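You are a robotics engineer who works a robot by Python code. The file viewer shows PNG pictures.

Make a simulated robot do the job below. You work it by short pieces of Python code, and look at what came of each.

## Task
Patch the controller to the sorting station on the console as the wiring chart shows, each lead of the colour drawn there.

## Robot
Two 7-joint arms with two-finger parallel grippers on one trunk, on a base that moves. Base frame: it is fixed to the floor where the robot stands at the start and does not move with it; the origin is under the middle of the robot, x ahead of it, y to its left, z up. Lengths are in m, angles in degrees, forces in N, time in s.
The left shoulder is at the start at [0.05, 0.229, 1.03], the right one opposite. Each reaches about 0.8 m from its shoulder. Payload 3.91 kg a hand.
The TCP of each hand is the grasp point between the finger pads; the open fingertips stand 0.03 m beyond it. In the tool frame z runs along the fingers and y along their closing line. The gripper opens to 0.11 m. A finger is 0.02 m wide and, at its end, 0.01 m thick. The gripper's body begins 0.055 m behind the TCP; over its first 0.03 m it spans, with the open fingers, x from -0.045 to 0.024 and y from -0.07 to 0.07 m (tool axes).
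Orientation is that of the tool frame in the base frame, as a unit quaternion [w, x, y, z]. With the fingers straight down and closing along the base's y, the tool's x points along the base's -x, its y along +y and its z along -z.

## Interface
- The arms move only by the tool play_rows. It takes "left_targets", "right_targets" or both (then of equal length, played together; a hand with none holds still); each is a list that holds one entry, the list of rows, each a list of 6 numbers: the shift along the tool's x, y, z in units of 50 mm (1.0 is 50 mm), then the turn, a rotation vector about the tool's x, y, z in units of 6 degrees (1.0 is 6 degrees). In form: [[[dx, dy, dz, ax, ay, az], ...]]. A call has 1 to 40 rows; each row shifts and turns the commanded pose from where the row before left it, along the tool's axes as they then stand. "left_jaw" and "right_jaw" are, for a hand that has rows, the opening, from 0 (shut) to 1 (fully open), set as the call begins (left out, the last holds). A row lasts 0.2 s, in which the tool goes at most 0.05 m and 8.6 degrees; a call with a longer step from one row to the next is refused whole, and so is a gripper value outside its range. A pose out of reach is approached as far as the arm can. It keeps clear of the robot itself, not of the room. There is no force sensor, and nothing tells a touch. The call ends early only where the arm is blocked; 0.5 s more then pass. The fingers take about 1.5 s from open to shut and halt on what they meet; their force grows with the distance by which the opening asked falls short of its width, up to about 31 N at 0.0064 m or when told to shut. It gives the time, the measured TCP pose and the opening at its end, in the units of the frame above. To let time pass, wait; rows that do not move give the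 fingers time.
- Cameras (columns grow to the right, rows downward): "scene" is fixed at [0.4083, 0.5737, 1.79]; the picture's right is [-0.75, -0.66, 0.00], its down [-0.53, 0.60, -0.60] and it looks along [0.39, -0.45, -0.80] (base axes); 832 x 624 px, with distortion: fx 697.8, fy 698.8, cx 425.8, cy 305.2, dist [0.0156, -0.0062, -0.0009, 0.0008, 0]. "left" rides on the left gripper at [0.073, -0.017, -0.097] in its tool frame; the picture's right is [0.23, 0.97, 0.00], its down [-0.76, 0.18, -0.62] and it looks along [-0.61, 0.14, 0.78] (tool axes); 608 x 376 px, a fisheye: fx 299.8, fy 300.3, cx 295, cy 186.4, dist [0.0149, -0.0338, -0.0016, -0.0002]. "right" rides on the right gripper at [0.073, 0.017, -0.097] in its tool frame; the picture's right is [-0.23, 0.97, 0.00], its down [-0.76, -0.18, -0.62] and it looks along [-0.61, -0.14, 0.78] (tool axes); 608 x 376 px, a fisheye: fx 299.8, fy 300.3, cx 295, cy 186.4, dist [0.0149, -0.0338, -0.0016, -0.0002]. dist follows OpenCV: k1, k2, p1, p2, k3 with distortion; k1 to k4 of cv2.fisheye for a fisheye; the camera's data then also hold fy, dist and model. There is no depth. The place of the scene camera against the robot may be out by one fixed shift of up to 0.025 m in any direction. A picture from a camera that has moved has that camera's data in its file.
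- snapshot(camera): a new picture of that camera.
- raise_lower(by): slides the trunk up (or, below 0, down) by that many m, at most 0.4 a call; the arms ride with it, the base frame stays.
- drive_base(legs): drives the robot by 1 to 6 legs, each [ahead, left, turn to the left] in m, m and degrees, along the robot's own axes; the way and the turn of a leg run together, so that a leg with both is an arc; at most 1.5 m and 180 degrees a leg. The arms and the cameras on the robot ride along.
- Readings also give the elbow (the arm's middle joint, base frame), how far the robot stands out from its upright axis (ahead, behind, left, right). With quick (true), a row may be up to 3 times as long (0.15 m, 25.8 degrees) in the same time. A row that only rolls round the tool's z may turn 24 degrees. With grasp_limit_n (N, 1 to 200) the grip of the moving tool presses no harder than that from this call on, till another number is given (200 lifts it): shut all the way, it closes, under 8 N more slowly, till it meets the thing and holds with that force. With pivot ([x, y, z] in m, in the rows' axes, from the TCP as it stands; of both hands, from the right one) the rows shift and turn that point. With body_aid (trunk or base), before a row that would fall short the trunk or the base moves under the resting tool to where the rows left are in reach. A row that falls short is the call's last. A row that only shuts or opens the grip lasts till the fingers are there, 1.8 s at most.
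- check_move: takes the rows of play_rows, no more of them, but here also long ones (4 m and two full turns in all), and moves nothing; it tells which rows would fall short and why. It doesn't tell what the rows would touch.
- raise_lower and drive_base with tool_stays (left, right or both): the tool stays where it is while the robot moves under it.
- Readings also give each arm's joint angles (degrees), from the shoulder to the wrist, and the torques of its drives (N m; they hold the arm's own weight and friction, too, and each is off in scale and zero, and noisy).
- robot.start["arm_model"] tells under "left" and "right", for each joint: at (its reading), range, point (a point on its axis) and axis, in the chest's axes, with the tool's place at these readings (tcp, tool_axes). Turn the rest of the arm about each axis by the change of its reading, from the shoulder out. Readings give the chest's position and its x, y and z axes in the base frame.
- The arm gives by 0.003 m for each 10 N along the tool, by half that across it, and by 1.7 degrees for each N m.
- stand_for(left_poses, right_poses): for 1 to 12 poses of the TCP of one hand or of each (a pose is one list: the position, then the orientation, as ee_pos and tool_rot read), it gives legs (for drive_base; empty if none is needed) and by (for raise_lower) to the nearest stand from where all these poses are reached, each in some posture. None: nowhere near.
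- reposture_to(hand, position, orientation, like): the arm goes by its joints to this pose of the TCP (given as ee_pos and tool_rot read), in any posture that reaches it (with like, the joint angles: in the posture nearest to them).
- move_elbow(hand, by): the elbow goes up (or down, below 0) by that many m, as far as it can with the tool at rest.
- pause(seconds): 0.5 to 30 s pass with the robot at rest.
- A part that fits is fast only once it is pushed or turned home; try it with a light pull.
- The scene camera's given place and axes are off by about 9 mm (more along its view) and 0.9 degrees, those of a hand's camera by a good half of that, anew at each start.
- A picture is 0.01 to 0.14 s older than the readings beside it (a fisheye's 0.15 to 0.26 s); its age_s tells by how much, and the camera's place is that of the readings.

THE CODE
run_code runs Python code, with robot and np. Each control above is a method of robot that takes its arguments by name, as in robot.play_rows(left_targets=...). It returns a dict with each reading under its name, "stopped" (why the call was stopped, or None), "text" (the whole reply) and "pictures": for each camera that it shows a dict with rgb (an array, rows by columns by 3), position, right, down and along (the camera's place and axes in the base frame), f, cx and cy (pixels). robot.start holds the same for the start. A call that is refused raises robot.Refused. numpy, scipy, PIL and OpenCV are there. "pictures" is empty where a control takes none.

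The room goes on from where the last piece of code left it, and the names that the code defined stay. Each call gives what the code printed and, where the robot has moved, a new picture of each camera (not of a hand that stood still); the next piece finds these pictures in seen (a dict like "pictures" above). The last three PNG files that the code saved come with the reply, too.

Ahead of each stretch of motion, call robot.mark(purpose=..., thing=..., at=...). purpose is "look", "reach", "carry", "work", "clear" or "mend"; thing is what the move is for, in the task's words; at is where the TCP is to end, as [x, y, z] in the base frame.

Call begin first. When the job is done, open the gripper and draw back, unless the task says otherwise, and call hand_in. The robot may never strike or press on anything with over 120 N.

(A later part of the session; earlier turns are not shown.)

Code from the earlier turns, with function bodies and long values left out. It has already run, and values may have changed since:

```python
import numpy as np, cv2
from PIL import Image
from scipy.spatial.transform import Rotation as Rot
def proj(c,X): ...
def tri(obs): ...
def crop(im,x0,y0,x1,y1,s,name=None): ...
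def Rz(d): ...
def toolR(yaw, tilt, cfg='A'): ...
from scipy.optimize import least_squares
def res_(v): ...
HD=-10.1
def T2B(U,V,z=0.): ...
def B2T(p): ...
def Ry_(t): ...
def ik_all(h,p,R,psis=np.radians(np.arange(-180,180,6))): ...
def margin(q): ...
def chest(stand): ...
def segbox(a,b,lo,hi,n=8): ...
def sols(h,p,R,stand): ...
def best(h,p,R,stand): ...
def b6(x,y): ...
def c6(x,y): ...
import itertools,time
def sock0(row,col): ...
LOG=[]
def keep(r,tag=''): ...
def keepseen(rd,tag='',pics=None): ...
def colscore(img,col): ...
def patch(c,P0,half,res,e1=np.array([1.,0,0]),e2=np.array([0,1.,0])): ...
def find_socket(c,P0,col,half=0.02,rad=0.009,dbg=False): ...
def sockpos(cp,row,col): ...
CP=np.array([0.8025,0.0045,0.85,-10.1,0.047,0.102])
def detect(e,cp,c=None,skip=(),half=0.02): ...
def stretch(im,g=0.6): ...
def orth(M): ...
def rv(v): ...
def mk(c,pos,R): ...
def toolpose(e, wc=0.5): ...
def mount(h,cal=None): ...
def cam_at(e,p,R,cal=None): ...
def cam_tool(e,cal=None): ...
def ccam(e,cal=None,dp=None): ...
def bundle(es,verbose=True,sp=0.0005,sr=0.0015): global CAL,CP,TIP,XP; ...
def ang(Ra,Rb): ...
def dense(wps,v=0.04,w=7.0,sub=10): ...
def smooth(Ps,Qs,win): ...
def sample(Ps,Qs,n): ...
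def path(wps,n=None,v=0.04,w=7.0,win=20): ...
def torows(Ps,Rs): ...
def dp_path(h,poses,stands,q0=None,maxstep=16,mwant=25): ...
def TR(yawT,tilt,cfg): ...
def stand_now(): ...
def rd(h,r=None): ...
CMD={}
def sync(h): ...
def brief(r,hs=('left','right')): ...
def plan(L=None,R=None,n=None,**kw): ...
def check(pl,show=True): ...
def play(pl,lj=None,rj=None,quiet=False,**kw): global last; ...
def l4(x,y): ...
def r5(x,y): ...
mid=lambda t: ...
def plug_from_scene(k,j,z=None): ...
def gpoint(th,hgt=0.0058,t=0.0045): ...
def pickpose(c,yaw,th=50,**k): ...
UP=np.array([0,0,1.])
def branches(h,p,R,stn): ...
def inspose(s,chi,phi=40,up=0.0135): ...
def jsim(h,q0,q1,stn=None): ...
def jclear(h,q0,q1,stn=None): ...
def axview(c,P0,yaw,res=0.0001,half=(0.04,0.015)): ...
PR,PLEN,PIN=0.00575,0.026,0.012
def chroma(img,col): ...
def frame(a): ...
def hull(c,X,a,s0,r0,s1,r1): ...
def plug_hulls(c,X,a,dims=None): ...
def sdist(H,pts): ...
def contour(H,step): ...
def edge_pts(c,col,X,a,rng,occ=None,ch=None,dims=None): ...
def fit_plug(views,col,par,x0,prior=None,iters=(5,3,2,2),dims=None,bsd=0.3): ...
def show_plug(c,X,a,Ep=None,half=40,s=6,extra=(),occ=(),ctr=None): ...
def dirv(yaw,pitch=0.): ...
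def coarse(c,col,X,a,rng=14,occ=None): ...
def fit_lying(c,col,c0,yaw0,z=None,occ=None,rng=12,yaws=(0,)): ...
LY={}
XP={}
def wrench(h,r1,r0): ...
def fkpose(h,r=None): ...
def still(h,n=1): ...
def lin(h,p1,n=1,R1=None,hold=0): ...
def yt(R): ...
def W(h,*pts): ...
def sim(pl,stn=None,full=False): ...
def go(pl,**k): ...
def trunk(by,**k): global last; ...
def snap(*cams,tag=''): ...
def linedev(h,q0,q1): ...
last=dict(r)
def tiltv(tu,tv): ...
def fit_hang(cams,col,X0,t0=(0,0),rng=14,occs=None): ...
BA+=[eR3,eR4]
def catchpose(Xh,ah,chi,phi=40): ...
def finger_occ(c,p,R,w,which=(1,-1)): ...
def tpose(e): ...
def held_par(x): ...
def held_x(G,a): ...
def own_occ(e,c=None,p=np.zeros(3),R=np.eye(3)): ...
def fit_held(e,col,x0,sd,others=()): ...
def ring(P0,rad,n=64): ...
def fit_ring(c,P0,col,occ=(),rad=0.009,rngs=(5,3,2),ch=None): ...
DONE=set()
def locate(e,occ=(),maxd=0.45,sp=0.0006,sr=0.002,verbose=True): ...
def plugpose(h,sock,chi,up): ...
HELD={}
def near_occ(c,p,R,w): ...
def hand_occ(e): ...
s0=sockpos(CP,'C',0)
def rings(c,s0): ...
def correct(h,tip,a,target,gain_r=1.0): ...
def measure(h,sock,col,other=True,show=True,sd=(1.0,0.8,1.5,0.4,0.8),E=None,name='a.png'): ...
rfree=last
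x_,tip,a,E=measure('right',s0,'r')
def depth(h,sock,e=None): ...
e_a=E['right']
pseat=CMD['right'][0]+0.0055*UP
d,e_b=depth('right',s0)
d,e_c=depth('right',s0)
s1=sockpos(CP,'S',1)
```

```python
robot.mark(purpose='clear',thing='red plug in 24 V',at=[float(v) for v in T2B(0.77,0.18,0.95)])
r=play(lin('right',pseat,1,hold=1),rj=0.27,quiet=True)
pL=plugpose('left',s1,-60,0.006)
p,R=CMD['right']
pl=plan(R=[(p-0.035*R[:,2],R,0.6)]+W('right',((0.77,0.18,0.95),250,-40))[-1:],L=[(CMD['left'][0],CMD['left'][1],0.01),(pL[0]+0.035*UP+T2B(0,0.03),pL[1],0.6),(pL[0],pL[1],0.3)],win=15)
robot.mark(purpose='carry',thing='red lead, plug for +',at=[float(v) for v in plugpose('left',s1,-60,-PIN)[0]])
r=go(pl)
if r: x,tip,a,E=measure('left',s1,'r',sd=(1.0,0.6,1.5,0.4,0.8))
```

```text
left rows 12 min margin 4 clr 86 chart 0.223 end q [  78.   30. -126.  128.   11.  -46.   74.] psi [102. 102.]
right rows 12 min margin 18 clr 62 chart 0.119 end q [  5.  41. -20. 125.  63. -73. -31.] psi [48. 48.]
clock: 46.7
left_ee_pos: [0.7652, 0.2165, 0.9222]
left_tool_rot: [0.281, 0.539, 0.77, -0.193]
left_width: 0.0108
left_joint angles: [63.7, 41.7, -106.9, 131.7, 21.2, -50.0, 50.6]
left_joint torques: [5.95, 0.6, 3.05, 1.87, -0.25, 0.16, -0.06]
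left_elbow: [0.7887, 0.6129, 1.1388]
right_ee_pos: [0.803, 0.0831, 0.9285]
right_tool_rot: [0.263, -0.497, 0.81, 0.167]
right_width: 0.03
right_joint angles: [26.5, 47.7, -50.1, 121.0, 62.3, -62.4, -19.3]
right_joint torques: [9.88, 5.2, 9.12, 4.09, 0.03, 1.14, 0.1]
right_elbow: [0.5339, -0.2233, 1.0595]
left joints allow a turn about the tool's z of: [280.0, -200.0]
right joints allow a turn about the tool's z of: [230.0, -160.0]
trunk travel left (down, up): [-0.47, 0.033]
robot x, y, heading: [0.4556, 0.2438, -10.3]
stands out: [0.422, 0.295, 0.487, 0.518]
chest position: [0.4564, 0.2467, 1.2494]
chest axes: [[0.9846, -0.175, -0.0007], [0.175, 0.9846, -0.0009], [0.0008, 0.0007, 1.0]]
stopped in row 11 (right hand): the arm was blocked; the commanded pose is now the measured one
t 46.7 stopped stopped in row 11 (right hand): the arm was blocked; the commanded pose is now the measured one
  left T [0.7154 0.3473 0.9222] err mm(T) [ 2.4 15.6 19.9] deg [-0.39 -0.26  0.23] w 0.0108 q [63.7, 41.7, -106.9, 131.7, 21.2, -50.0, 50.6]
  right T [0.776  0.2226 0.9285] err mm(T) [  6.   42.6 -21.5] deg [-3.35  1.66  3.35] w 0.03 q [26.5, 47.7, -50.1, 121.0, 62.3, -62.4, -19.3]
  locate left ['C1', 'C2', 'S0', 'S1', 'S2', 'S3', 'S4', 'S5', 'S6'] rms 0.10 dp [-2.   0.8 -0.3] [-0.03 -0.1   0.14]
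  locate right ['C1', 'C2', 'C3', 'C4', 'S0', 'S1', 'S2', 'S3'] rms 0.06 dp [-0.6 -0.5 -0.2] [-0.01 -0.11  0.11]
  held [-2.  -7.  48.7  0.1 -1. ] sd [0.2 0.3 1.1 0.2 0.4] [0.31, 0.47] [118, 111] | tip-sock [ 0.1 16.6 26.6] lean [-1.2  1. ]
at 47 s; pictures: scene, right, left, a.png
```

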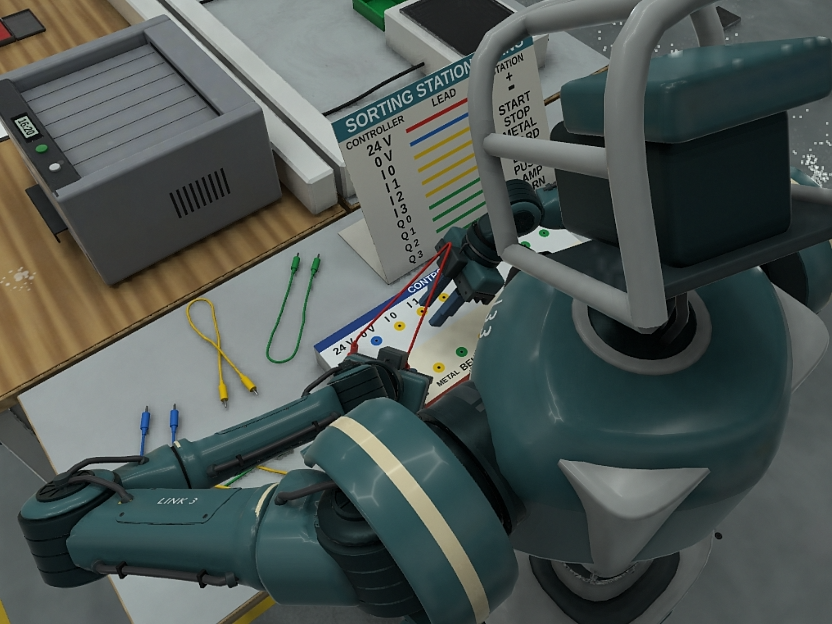

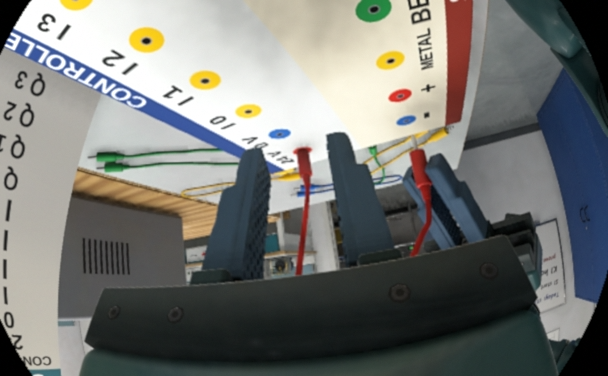

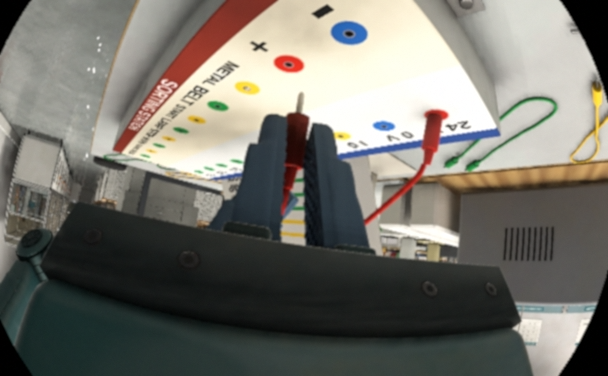

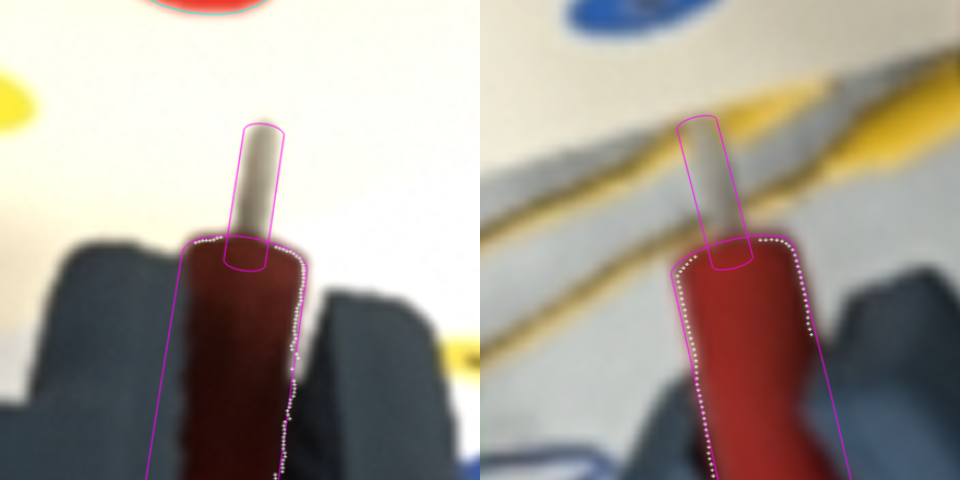

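```python
for h in CMD: CMD[h]=tpose(E[h])
EE=keepseen(last,'hooked'); cs=ccam(EE['scene']); p,R=CMD['right']
o=crop(stretch(EE['scene']['c']['rgb'],0.7),340,190,540,390,6)
def drawbox(o,c,p,R,lo,hi,x0,y0,s,colr=(255,255,0)):
    B=np.array([[x,y,z] for x in(lo[0],hi[0]) for y in(lo[1],hi[1]) for z in(lo[2],hi[2])])@R.T+p; uv=((proj(c,B)-[x0,y0]+.5)*s).astype(int)
    for i in range(8):
        for j in range(i):
            if bin(i^j).count('1')==1: cv2.line(o,tuple(int(v) for v in uv[i]),tuple(int(v) for v in uv[j]),colr,1,cv2.LINE_AA)
drawbox(o,cs,p,R,(-0.045,-0.07,-0.085),(0.024,0.07,-0.055),340,190,6)
Image.fromarray(o).save('a.png')
e0=LOG[3]; o=crop(stretch(e0['c']['rgb'],0.6),330,100,490,320,5); Image.fromarray(np.hstack([o,crop(stretch(e0['c']['rgb'],0.6),510,20,670,240,5)])).save('b.png')
```

```text
at 47 s; pictures: a.png, b.png
```

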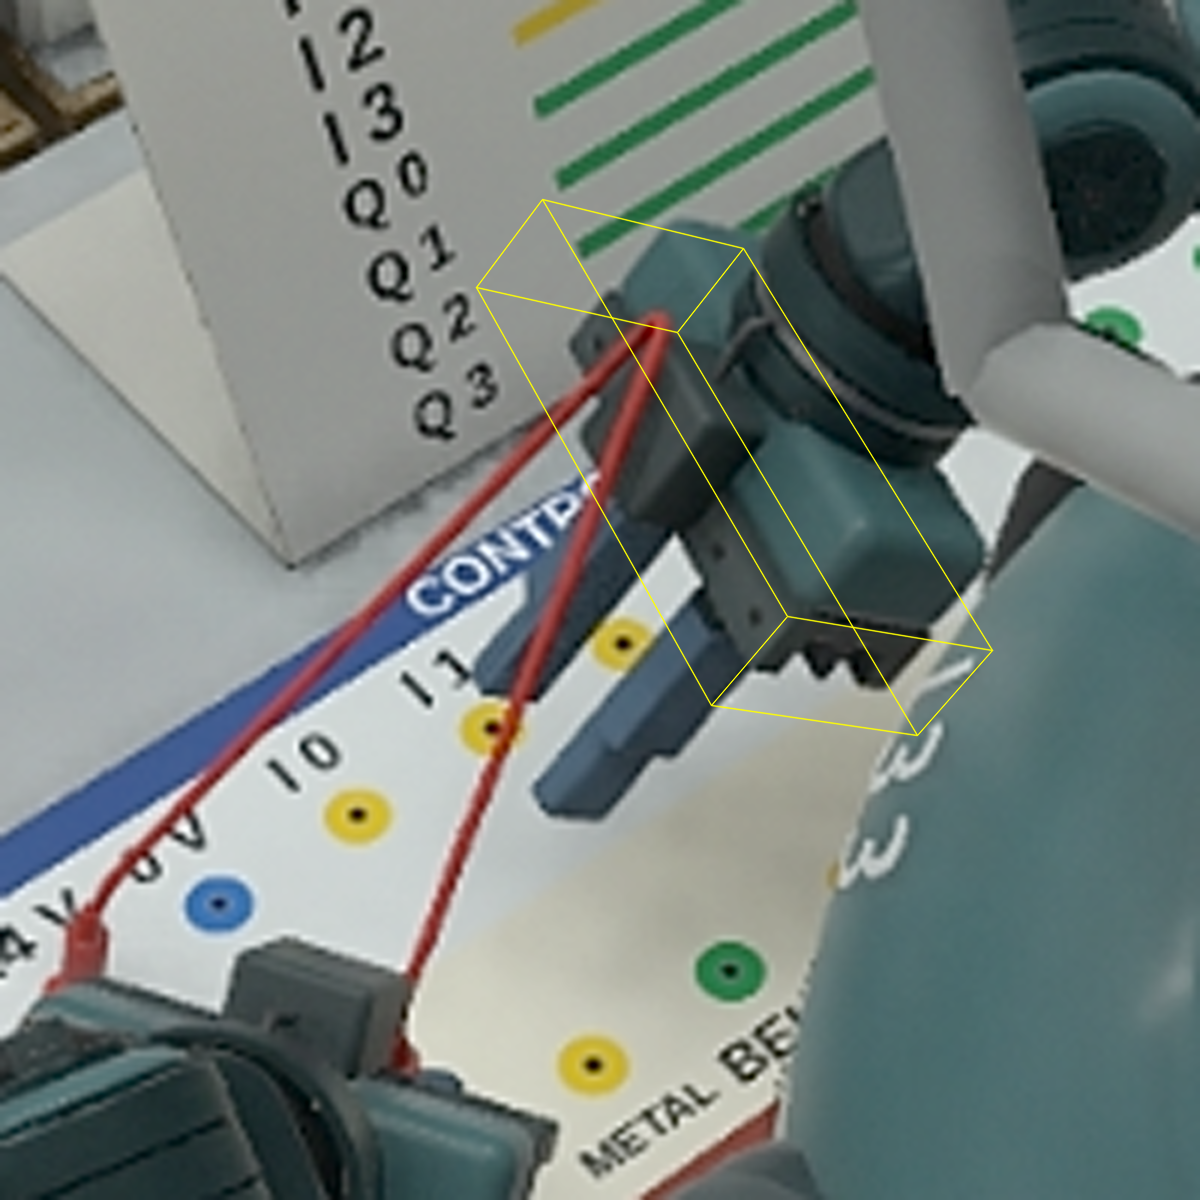

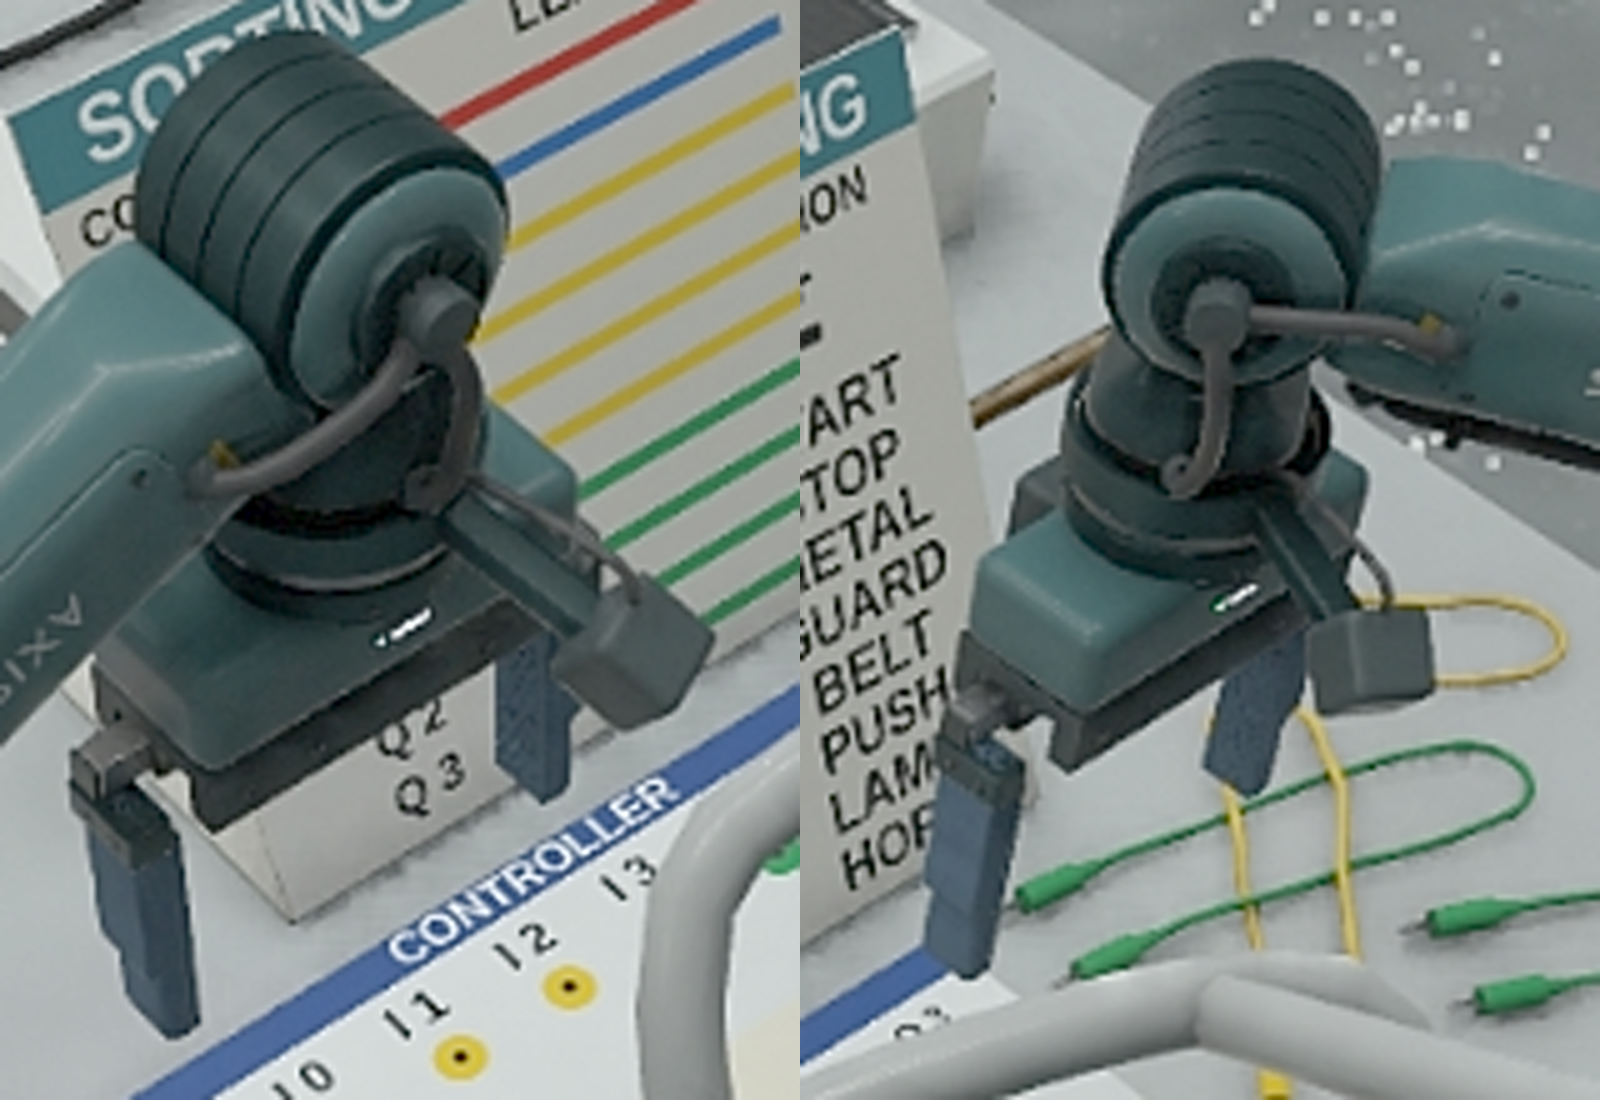

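```python
KC=np.array([-0.045,-0.023,-0.085]); p,R=CMD['right']; K0=p+R@KC; y0,t0=yt(R); print(B2T(K0),y0,t0)
wps=[]
for f in(0.15,0.4,0.7,1.0):
    Rn=TR(y0,t0+f*(8-t0),'up'); Kn=K0+T2B(0,0.02,-0.012)*min(1,f*4); wps.append((Kn-Rn@KC,Rn,0.7))
robot.mark(purpose='mend',thing='red lead caught on the right gripper',at=[float(v) for v in wps[-1][0]])
r=go(plan(R=wps,win=10))
```

```text
[0.7948 0.2018 1.0234] -106.55095914647748 -36.25014562327328
right rows 10 min margin 22 clr 107 chart 0.128 end q [ 69.  40. -91. 118.  69. -92.   6.] psi [60. 84.]
t 49.8 stopped None
  right T [0.7585 0.1731 0.9359] err mm(T) [ 1.8 -1.2  2.4] deg [ 1.98 -0.76 -0.29] w 0.03 q [47.4, 37.9, -66.4, 118.2, 58.4, -106.0, -2.7]
at 50 s; pictures: scene, right
```

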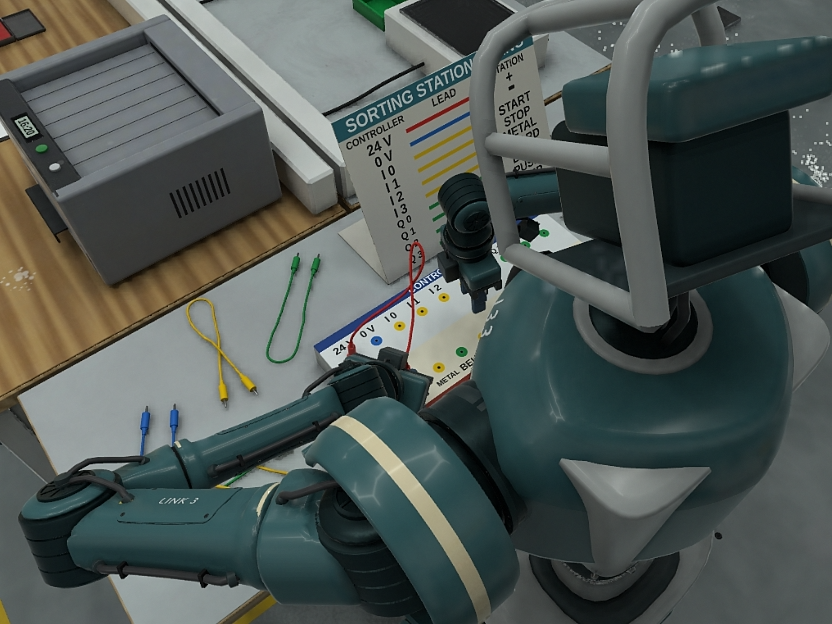

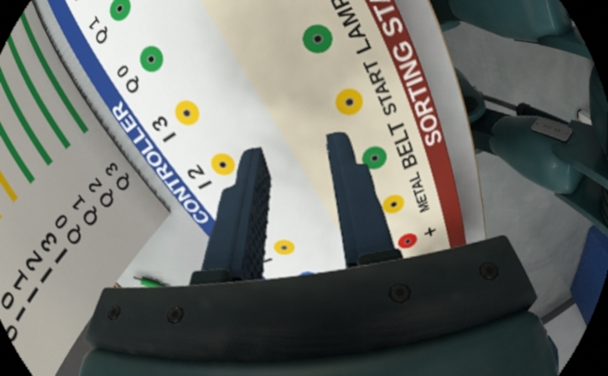

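```python
EE=keepseen(last,'freed'); e=EE['right']; o=detect(e,CP,ccam(e),half=0.016,skip=DONE); BA.append(e)
HELD['left']=np.array([-2.0,-7.05,49.5,0.1,-0.6])
robot.mark(purpose='carry',thing='red lead, plug for +',at=[float(v) for v in plugpose('left',s1,-60,-PIN)[0]])
pL=plugpose('left',s1,-60,0.004); pL=(pL[0]+T2B(0.001,-0.001),pL[1])
r=go(plan(L=[(pL[0]+0.008*UP,pL[1],0.4),(pL[0],pL[1],0.25)],win=10))
x,tip,a,E=measure('left',s1,'r',other=False,sd=(0.5,0.3,1.0,0.3,0.6))
```

```text
left rows 4 min margin 12 clr 86 chart 0.221 end q [  61.   38. -108.  127.   17.  -49.   53.] psi [84. 84.]
t 50.9 stopped None
  left T [0.7153 0.3306 0.8987] err mm(T) [ 1.6 -0.4 -1.1] deg [ 0.23  0.15 -0.18] w 0.0108 q [59.9, 37.9, -106.9, 127.0, 17.5, -49.2, 51.2]
  locate left ['C1', 'C2', 'S0', 'S1', 'S2', 'S3', 'S4'] rms 0.11 dp [-2.3  0.6 -0.6] [-0.07 -0.1   0.16]
  held [-1.5 -7.  49.3  0.3 -0. ] sd [0.3 0.3 1.  0.2 0.5] [0.77] [123] | tip-sock [ 0.3 -0.3  1.6] lean [0.3 0.7]
at 51 s; pictures: scene, left, a.png
```

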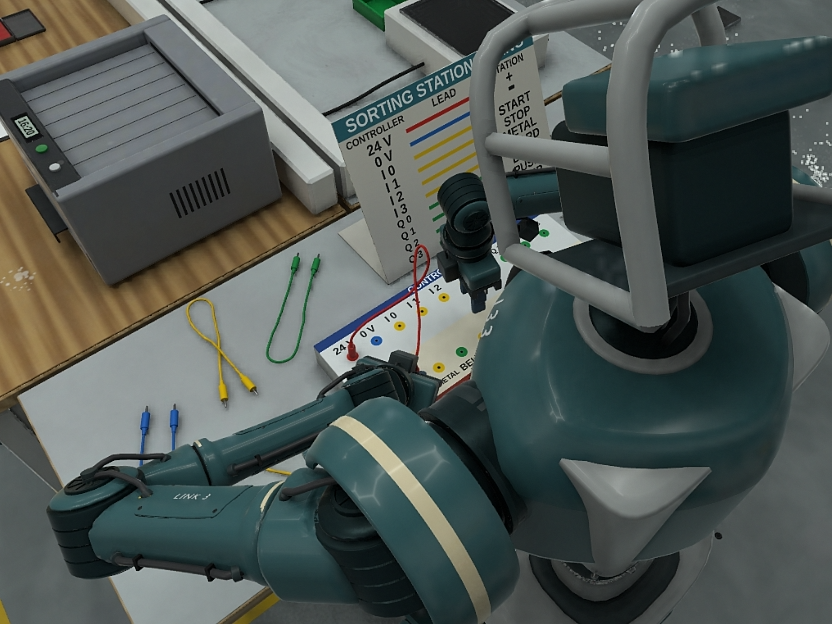

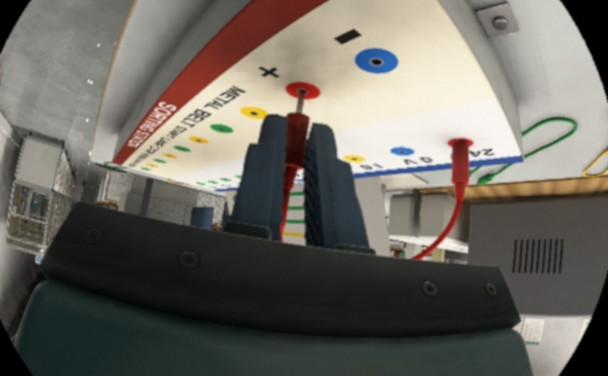

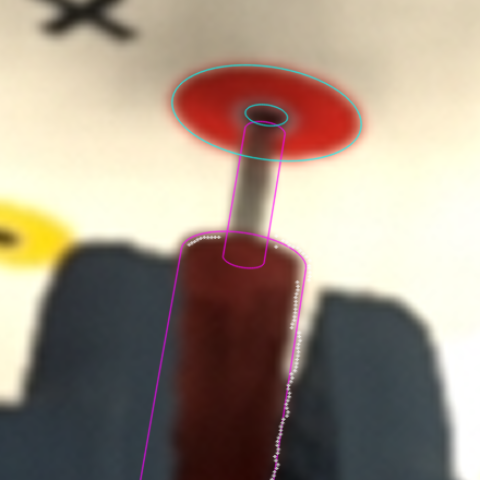

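```python
def tipnow(h,sock):
    d,e=depth(h,sock); return d-np.array([0,0,PIN*1000]),e
def insert(h,key,tip,a,over=0.0075,pull=0.0015):
    global PSEAT
    sock=sockpos(CP,*key); rfree=last; p0,R0_=CMD[h]; hgt=tip[2]-sock[2]
    robot.mark(purpose='work',thing='plug into socket '+NAMES[key],at=[float(v) for v in p0-(hgt+PIN)*UP])
    h1=min(0.002,max(hgt-0.0005,0.0008)); p1,R1=correct(h,tip,a,sock+h1*UP,0.5); p2=p1-(h1+0.0055)*UP
    r=play({h:(np.array([p0,p1,(p1+p2)/2,p2]),np.array([R0_,R1,R1,R1]))},quiet=True)
    DONE.add(key); t,e1=tipnow(h,sock); F=wrench(h,last,rfree)[0]; print('  entered: tip',t,'F',F)
    if t[2]>-1.5 or r['stopped']:
        DONE.discard(key); print('  NOT IN'); crop(stretch(e1['c']['rgb']),250,70,340,200,6,'b.png'); return False
    PSEAT=p1-(h1+PIN)*UP
    r=play(lin(h,PSEAT-over*UP,4),quiet=True); d,e2=depth(h,sock); F=wrench(h,last,rfree)[0]; dz=(fkpose(h)[0]-CMD[h][0])[2]; print('  pressed: face',d,'F',F,'give %.1f'%(dz*1000))
    if d[2]>0.9 and not r['stopped']:
        r=play(lin(h,CMD[h][0]-0.004*UP,2),quiet=True); d,e2=depth(h,sock); F=wrench(h,last,rfree)[0]; print('  pressed more: face',d,'F',F)
    r=play(lin(h,PSEAT+pull*UP,2),quiet=True); d2,e3=depth(h,sock); F=wrench(h,last,rfree)[0]; print('  pulled: face',d2,'F',F)
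    Image.fromarray(np.hstack([crop(stretch(e['c']['rgb']),255,75 if h=='left' else 90,335,185 if h=='left' else 200,5) for e in(e1,e2,e3)])).save('b.png')
    return abs(d2[2]-d[2])<0.9 and d[2]<1.2
NAMES={('C',i):n for i,n in enumerate(['24 V','0 V','I0','I1','I2','I3','Q0','Q1','Q2','Q3'])}
NAMES.update({('S',i):n for i,n in enumerate(['-','+','METAL','BELT','START','LAMP','STOP','HORN','GUARD','PUSH'])})
HELD['left']=np.array([-1.8,-7.0,49.4,0.2,-0.2])
print(insert('left',('S',1),tip,a))
```

```text
entered: tip [ 0.8 -1.1 -1.4] F [ 2.7 -4.1  1.2]
  NOT IN
False
at 52 s; pictures: scene, left, b.png
```

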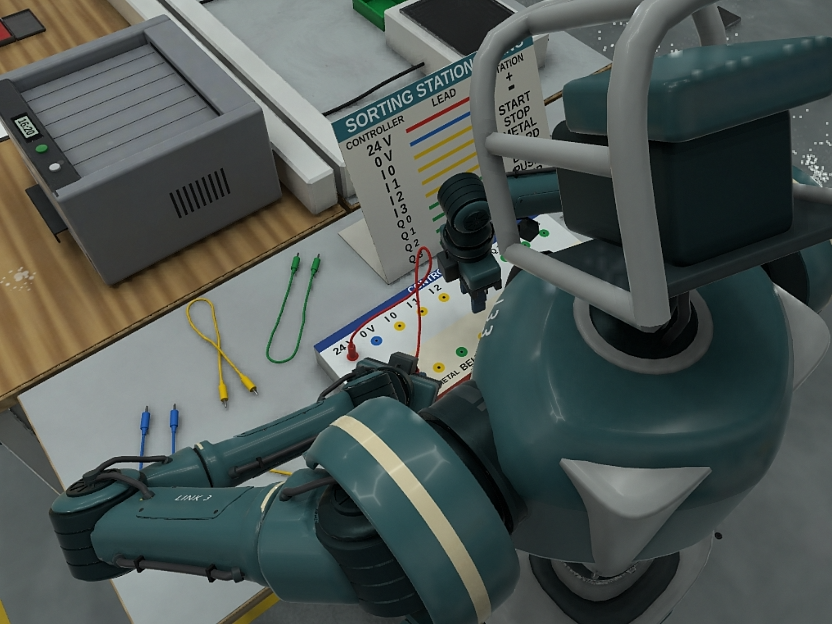

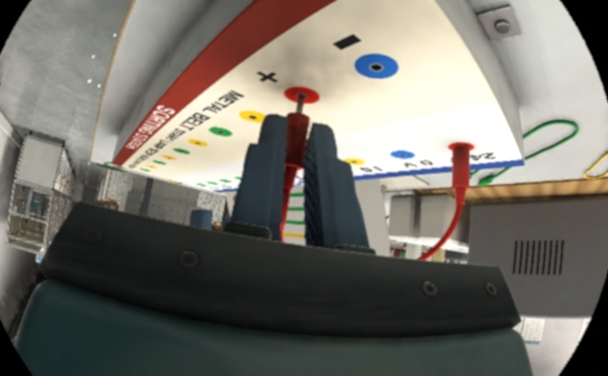

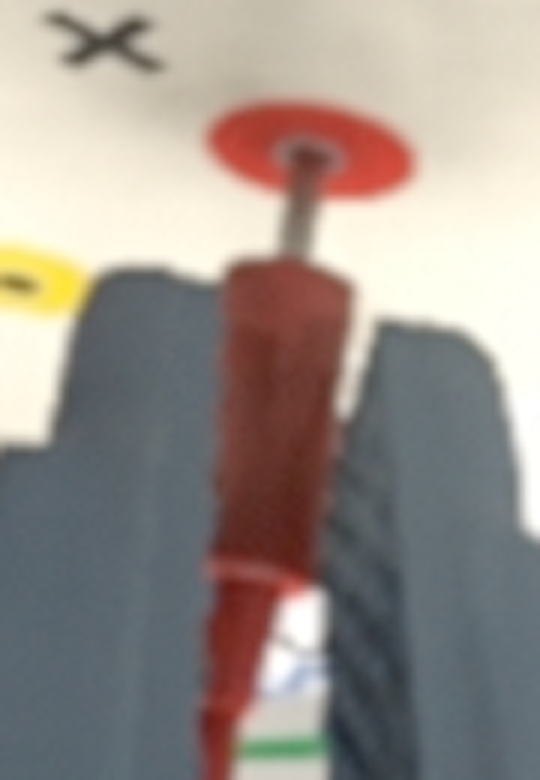

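```python
print(last['text'])
e=LOG[-1]; print(e['cam'],B2T(e['dp'][:3])*1000)
print([ (B2T(x_[0]-CMD['left'][0])*1000).round(1) for x_ in(toolpose(e,0),toolpose(e,1),fkpose('left'),tpose(e))])
x_,tip_,a_,E_=measure('left',s1,'r',other=False,sd=(1,1.0,3.0,0.3,0.6))
```

```text
clock: 52.0
left_ee_pos: [0.7619, 0.1993, 0.8947]
left_tool_rot: [0.286, 0.542, 0.765, -0.196]
left_width: 0.0108
left_joint angles: [59.0, 38.0, -106.9, 126.2, 16.4, -48.3, 51.2]
left_joint torques: [5.61, 1.57, 2.67, 1.9, 0.1, 0.05, 0.03]
left_elbow: [0.7874, 0.5961, 1.1147]
right_ee_pos: [0.7773, 0.0373, 0.9363]
right_tool_rot: [-0.043, -0.522, 0.851, -0.028]
right_width: 0.03
right_joint angles: [47.4, 37.9, -66.4, 118.2, 58.4, -106.1, -2.7]
right_joint torques: [9.58, 0.79, 5.42, 2.54, -0.09, -0.11, 0.01]
right_elbow: [0.6255, -0.1941, 1.0832]
left joints allow a turn about the tool's z of: [280.0, -190.0]
trunk travel left (down, up): [-0.47, 0.033]
robot x, y, heading: [0.4557, 0.2438, -10.3]
stands out: [0.418, 0.295, 0.47, 0.473]
chest position: [0.4549, 0.2473, 1.2496]
chest axes: [[0.9846, -0.1749, 0.0], [0.1749, 0.9846, 0.0002], [-0.0001, -0.0002, 1.0]]
left [-1.8814  0.5724  0.3456]
[array([ 1.6, -1.7,  2.1]), array([ 1.9, -1. ,  1.1]), array([ 1.6, -0.5,  0.9]), array([-0.1, -0.8,  1.9])]
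  locate left ['C1', 'S0', 'S1', 'S2', 'S3', 'S4'] rms 0.09 dp [-1.9  0.6  0.4] [-0.01 -0.1   0.09]
  held [-1.8 -7.  48.5  0.4  0.1] sd [0.5 0.9 2.8 0.2 0.5] [0.73] [121] | tip-sock [ 1.  -0.5 -1.4] lean [0.2 1.3]
at 52 s; pictures: a.png
```

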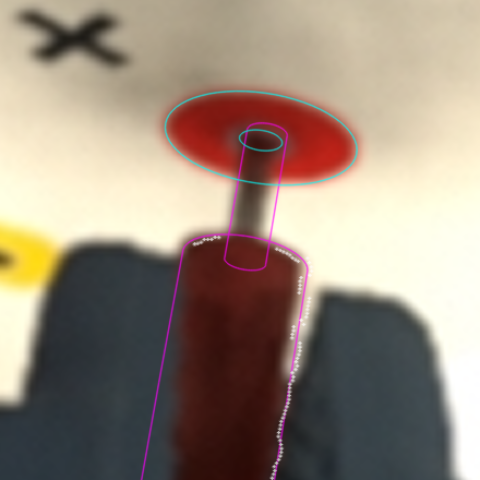

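```python
def press(h,key,rfree,pseat,over=0.0075,pull=0.002,e1=None):
    global PSEAT
    sock=sockpos(CP,*key); DONE.add(key); PSEAT=pseat
    r=play(lin(h,PSEAT-over*UP,4),quiet=True); d,e2=depth(h,sock); F=wrench(h,last,rfree)[0]; dz=(fkpose(h)[0]-CMD[h][0])[2]; print('  pressed: face',d,'F',F,'give %.1f'%(dz*1000))
    if 0.9<d[2]<6 and not r['stopped']:
        r=play(lin(h,CMD[h][0]-0.004*UP,2),quiet=True); d,e2=depth(h,sock); F=wrench(h,last,rfree)[0]; print('  pressed more: face',d,'F',F)
    if d[2]>=6 or r['stopped']: print('  NOT HOME'); return False
    r=play(lin(h,PSEAT+pull*UP,2),quiet=True); d2,e3=depth(h,sock); F=wrench(h,last,rfree)[0]; print('  pulled: face',d2,'F',F,'give %.1f'%((fkpose(h)[0]-CMD[h][0])[2]*1000))
    Image.fromarray(np.hstack([crop(stretch(e['c']['rgb']),255,75 if h=='left' else 90,335,185 if h=='left' else 200,4) for e in(e1,e2,e3) if e is not None])).save('b.png')
    return abs(d2[2]-d[2])<0.9 and d[2]<1.2
rf=last; ps_=CMD['left'][0]-(PIN-0.0014-0.0015)*UP
r=play(lin('left',CMD['left'][0]-0.004*UP,2),quiet=True); t,e1=tipnow('left',s1); print(t,wrench('left',last,rf))
if t[2]<-2.3: print(press('left',('S',1),rf,ps_,e1=e1))
```

```text
[ 0.7 -1.1 -4.5] (array([-0.2, -0.3,  0.5]), array([ 0.43, -0.23,  0.02, -0.29,  0.07, -0.12, -0.11]))
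  pressed: face [ 0.6 -1.   0.1] F [-1.5  4.  13.8] give 8.9
  pulled: face [ 0.6 -1.   0.2] F [-1.4  0.5 -4. ] give 0.2
True
at 55 s; pictures: scene, left, b.png
```

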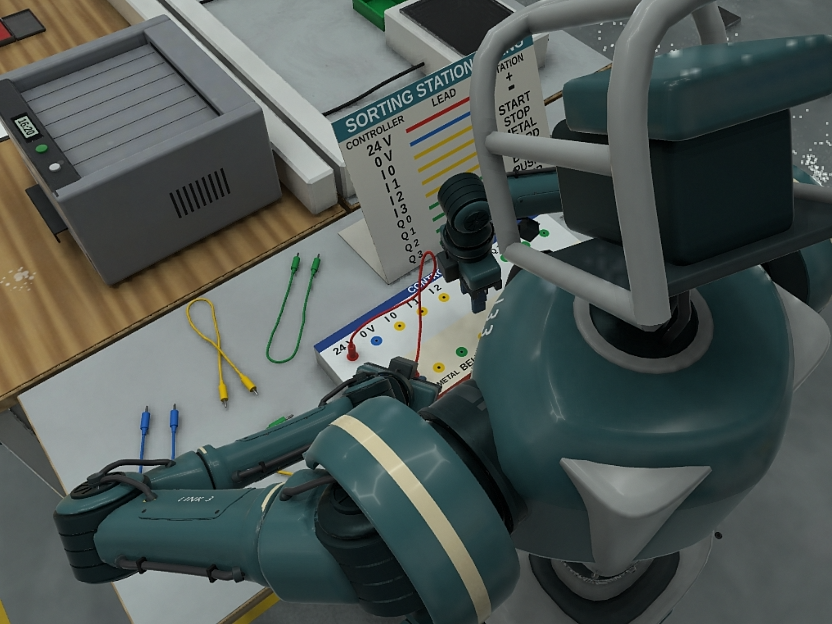

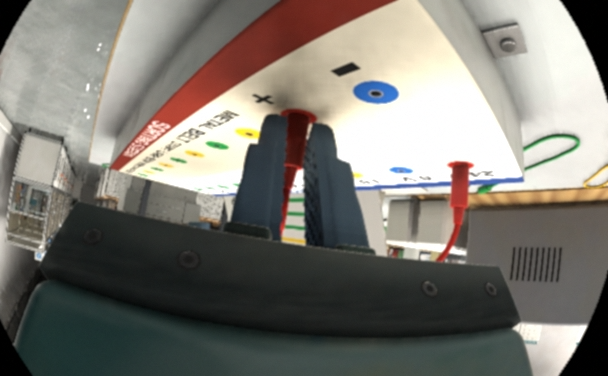

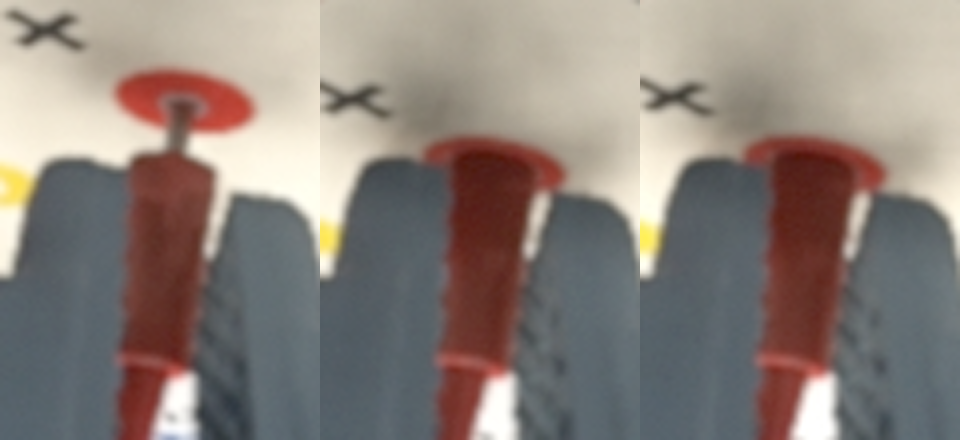

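```python
def release(h,jaw=0.27):
    return play(lin(h,PSEAT+0.0005*UP,1,hold=1),quiet=True,**{('lj' if h=='left' else 'rj'):jaw})
cB,yB=XP[('blue',0)].copy(),LY[('blue',0)][1]; cB[2]=ZAX=0.8058
def pickpose(c,yaw,th=50,lift=0.0003):
    R=toolR(yaw,th,'up'); G,a=gpoint(th,hgt=0.00575,t=0.0055); return c+lift*UP-R@G,R
pg,Rg=pickpose(cB,yB); print(B2T(pg),yB-HD,held_x(*gpoint(50,hgt=0.00575,t=0.0055)))
p,R=CMD['left']; save=CMD['left']
w1=[(p-0.035*R[:,2],R,0.6)]; CMD['left']=w1[0][:2]; w1+=W('left',((0.74,0.50,0.99),130,-45)); CMD['left']=w1[-1][:2]
w2=W('left',((0.85,0.62,0.98),230,0),(B2T(pg)+[0,0,0.05],yB-HD+360,50)); CMD['left']=save
sim(plan(L=w1+w2),full=False)
robot.mark(purpose='clear',thing='red plug in +',at=[float(v) for v in w1[-1][0]])
release('left'); r=go(plan(L=w1,win=15))
```

```text
[0.9385 0.6699 0.8272] -31.648295946317894 [-0.5664 -6.2176 50.      0.      0.    ]
left rows 39 min margin 2 clr 76 chart 0.216 end q [ 49.  65. -82.  84. 112. -13. 137.] psi [ 84. 102.]
left rows 8 min margin 2 clr 76 chart 0.216 end q [  80.   80. -114.  141.   37.  -29.   33.] psi [ 84. 102.]
t 57.2 stopped None
  left T [0.7409 0.4985 0.9912] err mm(T) [ 0.9 -1.5  1.2] deg [ 0.25  0.51 -0.33] w 0.0296 q [78.0, 79.5, -110.7, 140.8, 40.6, -30.4, 30.8]
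at 57 s; pictures: scene, left
```

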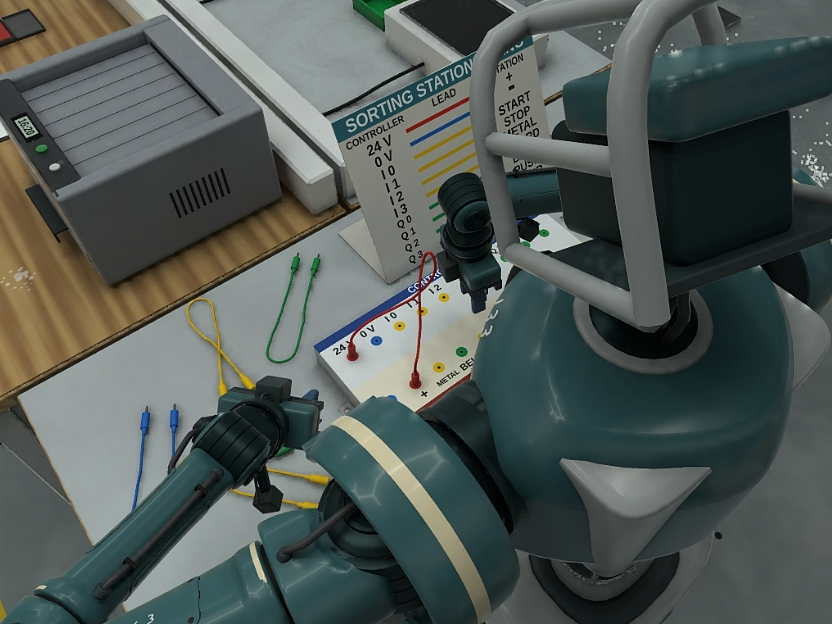

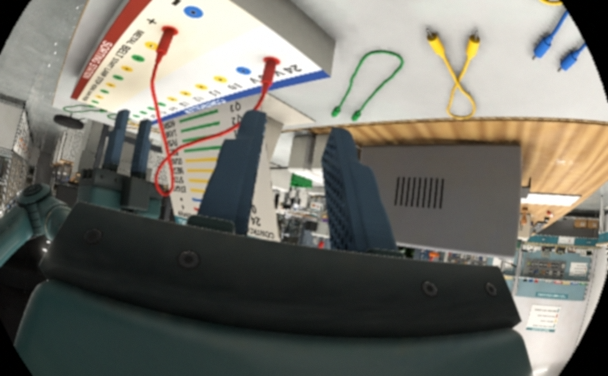

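```python
E=keepseen(last,'redDone'); eA=E['left']; locate(eA,hand_occ(eA))
ins_=[e for e in LOG if e['tag'] in('ins','C0hover') and e['cam']!='scene' and len(e.get('socks',{}))>=3]
sel=[]; 
for e in ins_:
    if all(e['cam']!=f['cam'] or np.linalg.norm(toolpose(e)[0]-toolpose(f)[0])>0.012 for f in sel): sel.append(e)
BA+=sel+[eA]; print(len(BA)); s=bundle(BA,2,sp=0.0007,sr=0.0015)
a=crop(E['scene']['c']['rgb'],335,235,455,395,6); b=crop(eA['c']['rgb'],140,20,290,212,5)
Image.fromarray(np.hstack([a,b])).save('a.png')
```

```text
locate left ['C1', 'C2', 'C3', 'S0', 'S2', 'S3', 'S4'] rms 0.14 dp [-3.3 -0.8 -1.9] [ 0.07 -0.05  0.03]
19
scene [  0.8864   5.4739 -19.5059] [-0.0618 -0.0354 -0.9992] sd [2.   1.47 1.68] [0.08 0.11 0.06]
left [-3.5844  1.7617  0.2294] [ 0.0866 -0.6199  0.0723] sd [0.47 0.19 0.51] [0.05 0.05 0.06]
right [ 4.4514 -1.9076  1.8187] [-0.2448  0.3374 -0.9002] sd [0.43 0.21 0.53] [0.05 0.05 0.05]
CP [  0.7866   0.0133   0.8497 -11.1222   0.0461   0.1   ] sd [0.0003 0.0003 0.0006 0.0513 0.0001 0.0001] TIP [0.0293 0.0097 0.     0.0009] [0.0007 0.0001 0.0005 0.0002]
   (0, 'scene', 's', 20) 0.04;   (0, 'scene', 'p', 5) 0.19;   (1, 'right', 's', 1) 0.0;   (5, 'left', 's', 12) 0.06;   (5, 'left', 'p', 3) 0.38;   (5, 'left', 't', 4) 0.5;   (4, 'right', 's', 20) 0.05;   (4, 'right', 't', 4) 0.23;   (8, 'left', 'p', 1) 0.32;   (11, 'left', 'p', 3) 0.1;   (11, 'left', 't', 3) 0.5;   (14, 'left', 'p', 3) 0.11;   (22, 'right', 's', 13) 0.05;   (23, 'left', 's', 4) 0.03;   (28, 'right', 's', 1) 0.01;   (57, 'right', 's', 9) 0.06;   (40, 'right', 's', 3) 0.06;   (41, 'left', 's', 9) 0.06;   (44, 'right', 's', 4) 0.04;   (51, 'left', 's', 9) 0.11;   (52, 'right', 's', 8) 0.05;   (59, 'left', 's', 7) 0.1;   (67, 'left', 's', 7) 0.12;
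dp rms 0.6396115725558816 0.04724896833243791
at 57 s; pictures: a.png
```

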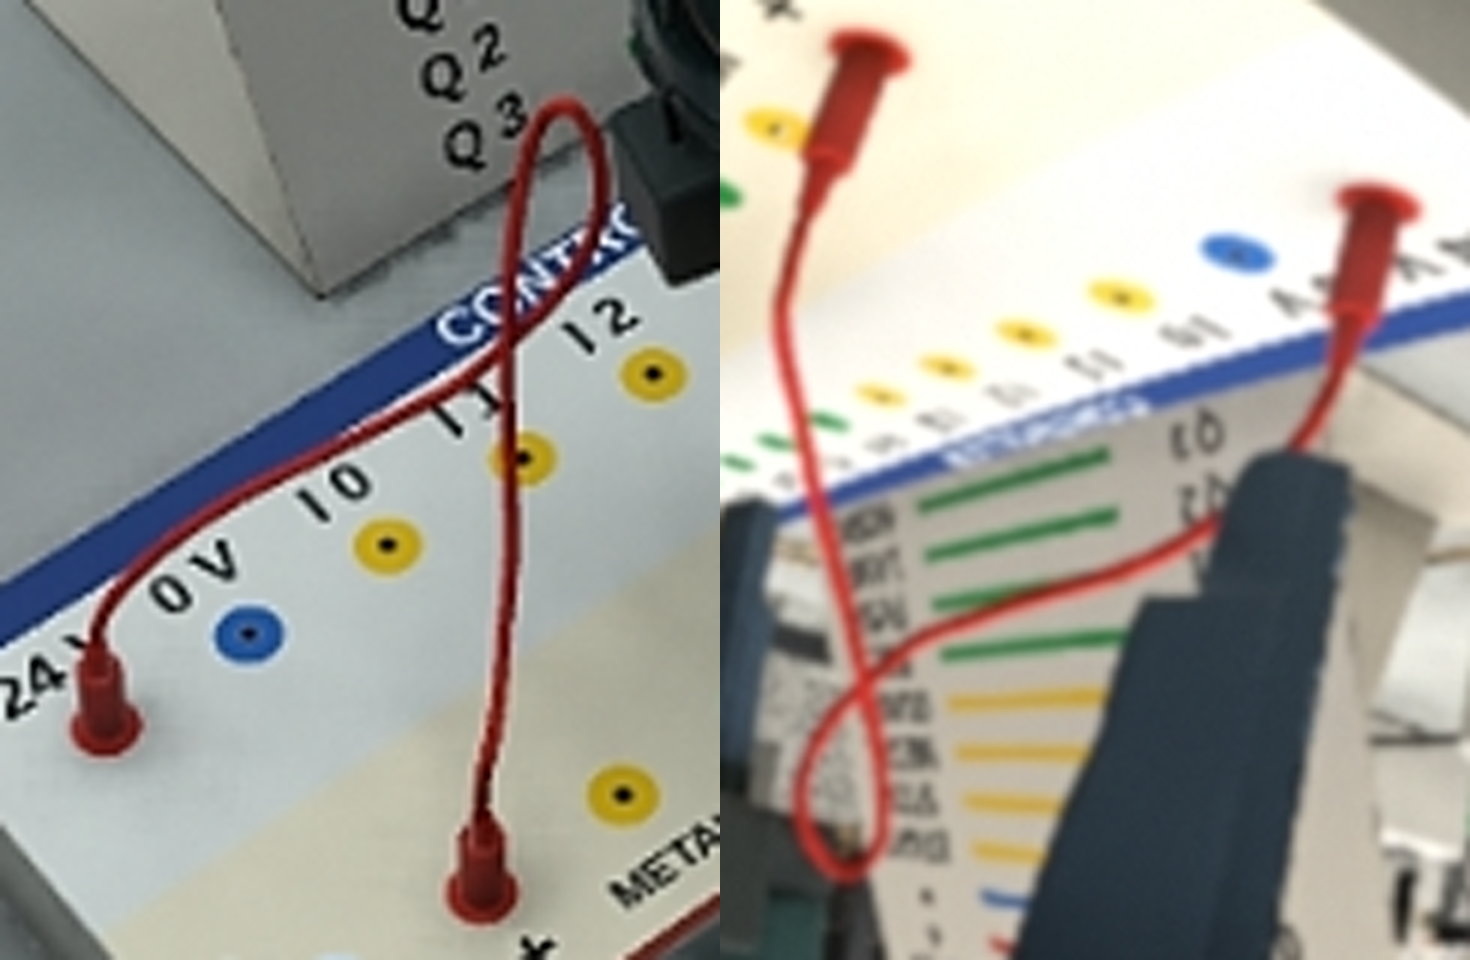

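```python
rodlib=r'''
from scipy.optimize import minimize
NS=30
def rod_rest(L,bl):
    ds=L/NS; s=np.arange(NS+1)*ds; w=np.clip((bl/2-np.abs(s-L/2))/ds+0.5,0,1); th=np.zeros((NS+1,3)); th[:,1]=np.pi*w/w.sum(); return th   # bends toward the frame's +x (inside)
def rod_fk(th,p0,F0,L):
    Rs=Rot.from_rotvec(th).as_matrix(); F=np.empty((NS+1,3,3)); c=F0
    for i in range(NS+1): c=c@Rs[i]; F[i]=c
    P_=np.vstack([p0,p0+np.cumsum(F[:NS,:,2]*L/NS,0)]); return P_,F
def rod_solve(th,p0,F0,end,prm,push=None,maxiter=600):
    L,bl,Lg,gt,mp=prm; ds=L/NS; th0=rod_rest(L,bl); kk=np.array([1,1,gt])/ds*np.r_[2,np.ones(NS-1),2][:,None]
    w=np.full(NS+1,ds/Lg**3); w[-1]+=mp/Lg**3
    def E(x):
        th=x.reshape(-1,3); P_,F=rod_fk(th,p0,F0,L); d=th-th0
        e=0.5*(kk*d*d).sum()+(w*P_[:,2]).sum(); G=np.zeros((NS+1,3)); G[:,2]=w; M=np.zeros(3)
        if push is not None: e-=(push*P_[NS//2]).sum(); G[NS//2]-=push
        if end is not None:
            dp=P_[-1]-end[0]; e+=0.5*3e5*dp@dp; G[-1]+=3e5*dp
            dr=Rot.from_matrix(F[-1]@end[1].T).as_rotvec(); e+=0.5*600*dr@dr; M=600*dr
        SG=np.cumsum(G[::-1],0)[::-1]; ST=np.cumsum(np.cross(P_,G)[::-1],0)[::-1]; T=ST-np.cross(P_,SG)+M
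        Tl=np.einsum('nij,ni->nj',F,T); a=np.linalg.norm(th,axis=1)[:,None]+1e-9
        c1=np.cross(th,Tl); g=Tl+(1-np.cos(a))/a**2*c1+(a-np.sin(a))/a**3*np.cross(th,c1)
        return e,(g+kk*d).ravel()
    s=minimize(E,th.ravel(),jac=True,method='L-BFGS-B',options=dict(maxiter=maxiter,maxcor=30,ftol=1e-12)); th=s.x.reshape(-1,3)
    return th,rod_fk(th,p0,F0,L),s.fun
def upframe(beta): x=dirv(beta); return np.stack([x,np.cross(UP,x),UP],1)
def endframe(beta): x=dirv(beta); return np.stack([x,np.cross(-UP,x),-UP],1)
def arch(S,C,b1,tw,prm,side=0):
    """table frame. b1: inside direction at plug 1, tw: twist (deg); side: first pushed to the left (+1) or right (-1)"""
    al=np.degrees(np.arctan2(*(C-S)[[1,0]])); th=rod_rest(prm[0],prm[1]); d1=(b1-al+180)%360-180; n=int(max(abs(d1),abs(tw))/35)+1; left=dirv(al+90)
    for f in np.linspace(0,1,n+1):
        be1=al+f*d1; be2=2*al+180-be1+f*tw
        th,(P_,F),e=rod_solve(th,S+UP*0.036,upframe(be1),(C+UP*0.036,endframe(be2)),prm,push=left*side*60 if side else None,maxiter=250)
    th,(P_,F),e=rod_solve(th,S+UP*0.036,upframe(be1),(C+UP*0.036,endframe(be2)),prm,maxiter=1200)
    return P_,e,th
'''
open('rod.py','w').write(rodlib); exec(rodlib)
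ps_=np.array([(98,640),(110,590),(170,535),(260,480),(380,425),(480,375),(560,300),(600,215),(598,140),(560,103),(525,160),(512,260),(508,380),(512,520),(503,680),(485,800)]); ps_=(ps_+.5)/6-.5+[335,235]
pl_=np.array([(1345,350),(1300,445),(1215,525),(1100,582),(990,612),(900,652),(830,715),(803,790),(815,850),(850,878),(880,830),(872,720),(840,580),(800,430),(782,310),(805,215)]); pl_=(pl_-[720,0]+.5)/5-.5+[140,20]
cs=ccam(E['scene']); cl=ccam(eA)
def ddist(Pl,pts):
    A=Pl[:-1];D=np.diff(Pl,axis=0);V=pts[:,None]-A[None];t=np.clip((V*D).sum(2)/(D*D).sum(1),0,1);return np.linalg.norm(V-t[...,None]*D,axis=2).min(1)
Sk=lambda r,c:B2T(sockpos(CP,r,c))
from scipy.interpolate import CubicSpline
def curve(x): 
    K_=np.vstack([Sk('C',0)+UP*0.036,x.reshape(-1,3),Sk('S',1)+UP*0.036]); return CubicSpline(np.linspace(0,1,len(K_)),K_)(np.linspace(0,1,120))
x0=np.array([B2T(tri([(cs,ps_[i]),(cl,pl_[j])])[0]) for i,j in[(2,2),(4,4),(6,6),(8,8),(10,10),(12,12),(14,14)]])
def f(x):
    Cc=curve(x); Cb=Cc@Rz(HD).T; seg=np.linalg.norm(np.diff(Cc,axis=0),axis=1)
    return np.r_[ddist(proj(cs,Cb),ps_),ddist(proj(cl,Cb),pl_),(seg-seg.mean())*300]
s=least_squares(f,x0.ravel(),x_scale=0.01); CC=curve(s.x); print(np.abs(s.fun[:32]).mean(),'len',np.linalg.norm(np.diff(CC,axis=0),axis=1).sum()); print(CC[::10].round(3))
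t0=time.time()
for Lg in(0.10,0.12,0.15):
  for side in(-1,1):
    P_,e,_=arch(Sk('S',1),Sk('C',0),30,-168,(0.42,0.07,Lg,0.7,0),side); print(Lg,side,P_[NS//2].round(3),round(e,1),ddist(P_,CC[::10]).mean().round(4),round(time.time()-t0,1))
```

```text
0.2713638377090296 len 0.3981914578371229
[[0.826 0.357 0.886]
 [0.823 0.345 0.915]
 [0.815 0.319 0.931]
 [0.803 0.289 0.941]
 [0.792 0.261 0.952]
 [0.788 0.234 0.971]
 [0.797 0.214 0.993]
 [0.812 0.215 1.004]
 [0.809 0.231 0.987]
 [0.786 0.253 0.954]
 [0.757 0.277 0.93 ]
 [0.734 0.298 0.909]]
0.1 -1 [0.815 0.19  0.958] 434.1 0.0139 0.3
0.1 1 [0.815 0.19  0.958] 434.1 0.0139 0.6
0.12 -1 [0.791 0.273 1.061] 258.1 0.0451 0.9
0.12 1 [0.791 0.273 1.061] 258.1 0.0451 1.2
0.15 -1 [0.782 0.302 1.072] 138.0 0.0571 1.4
0.15 1 [0.782 0.302 1.072] 138.0 0.0571 1.7
at 57 s; pictures: none, as the robot has not moved
```

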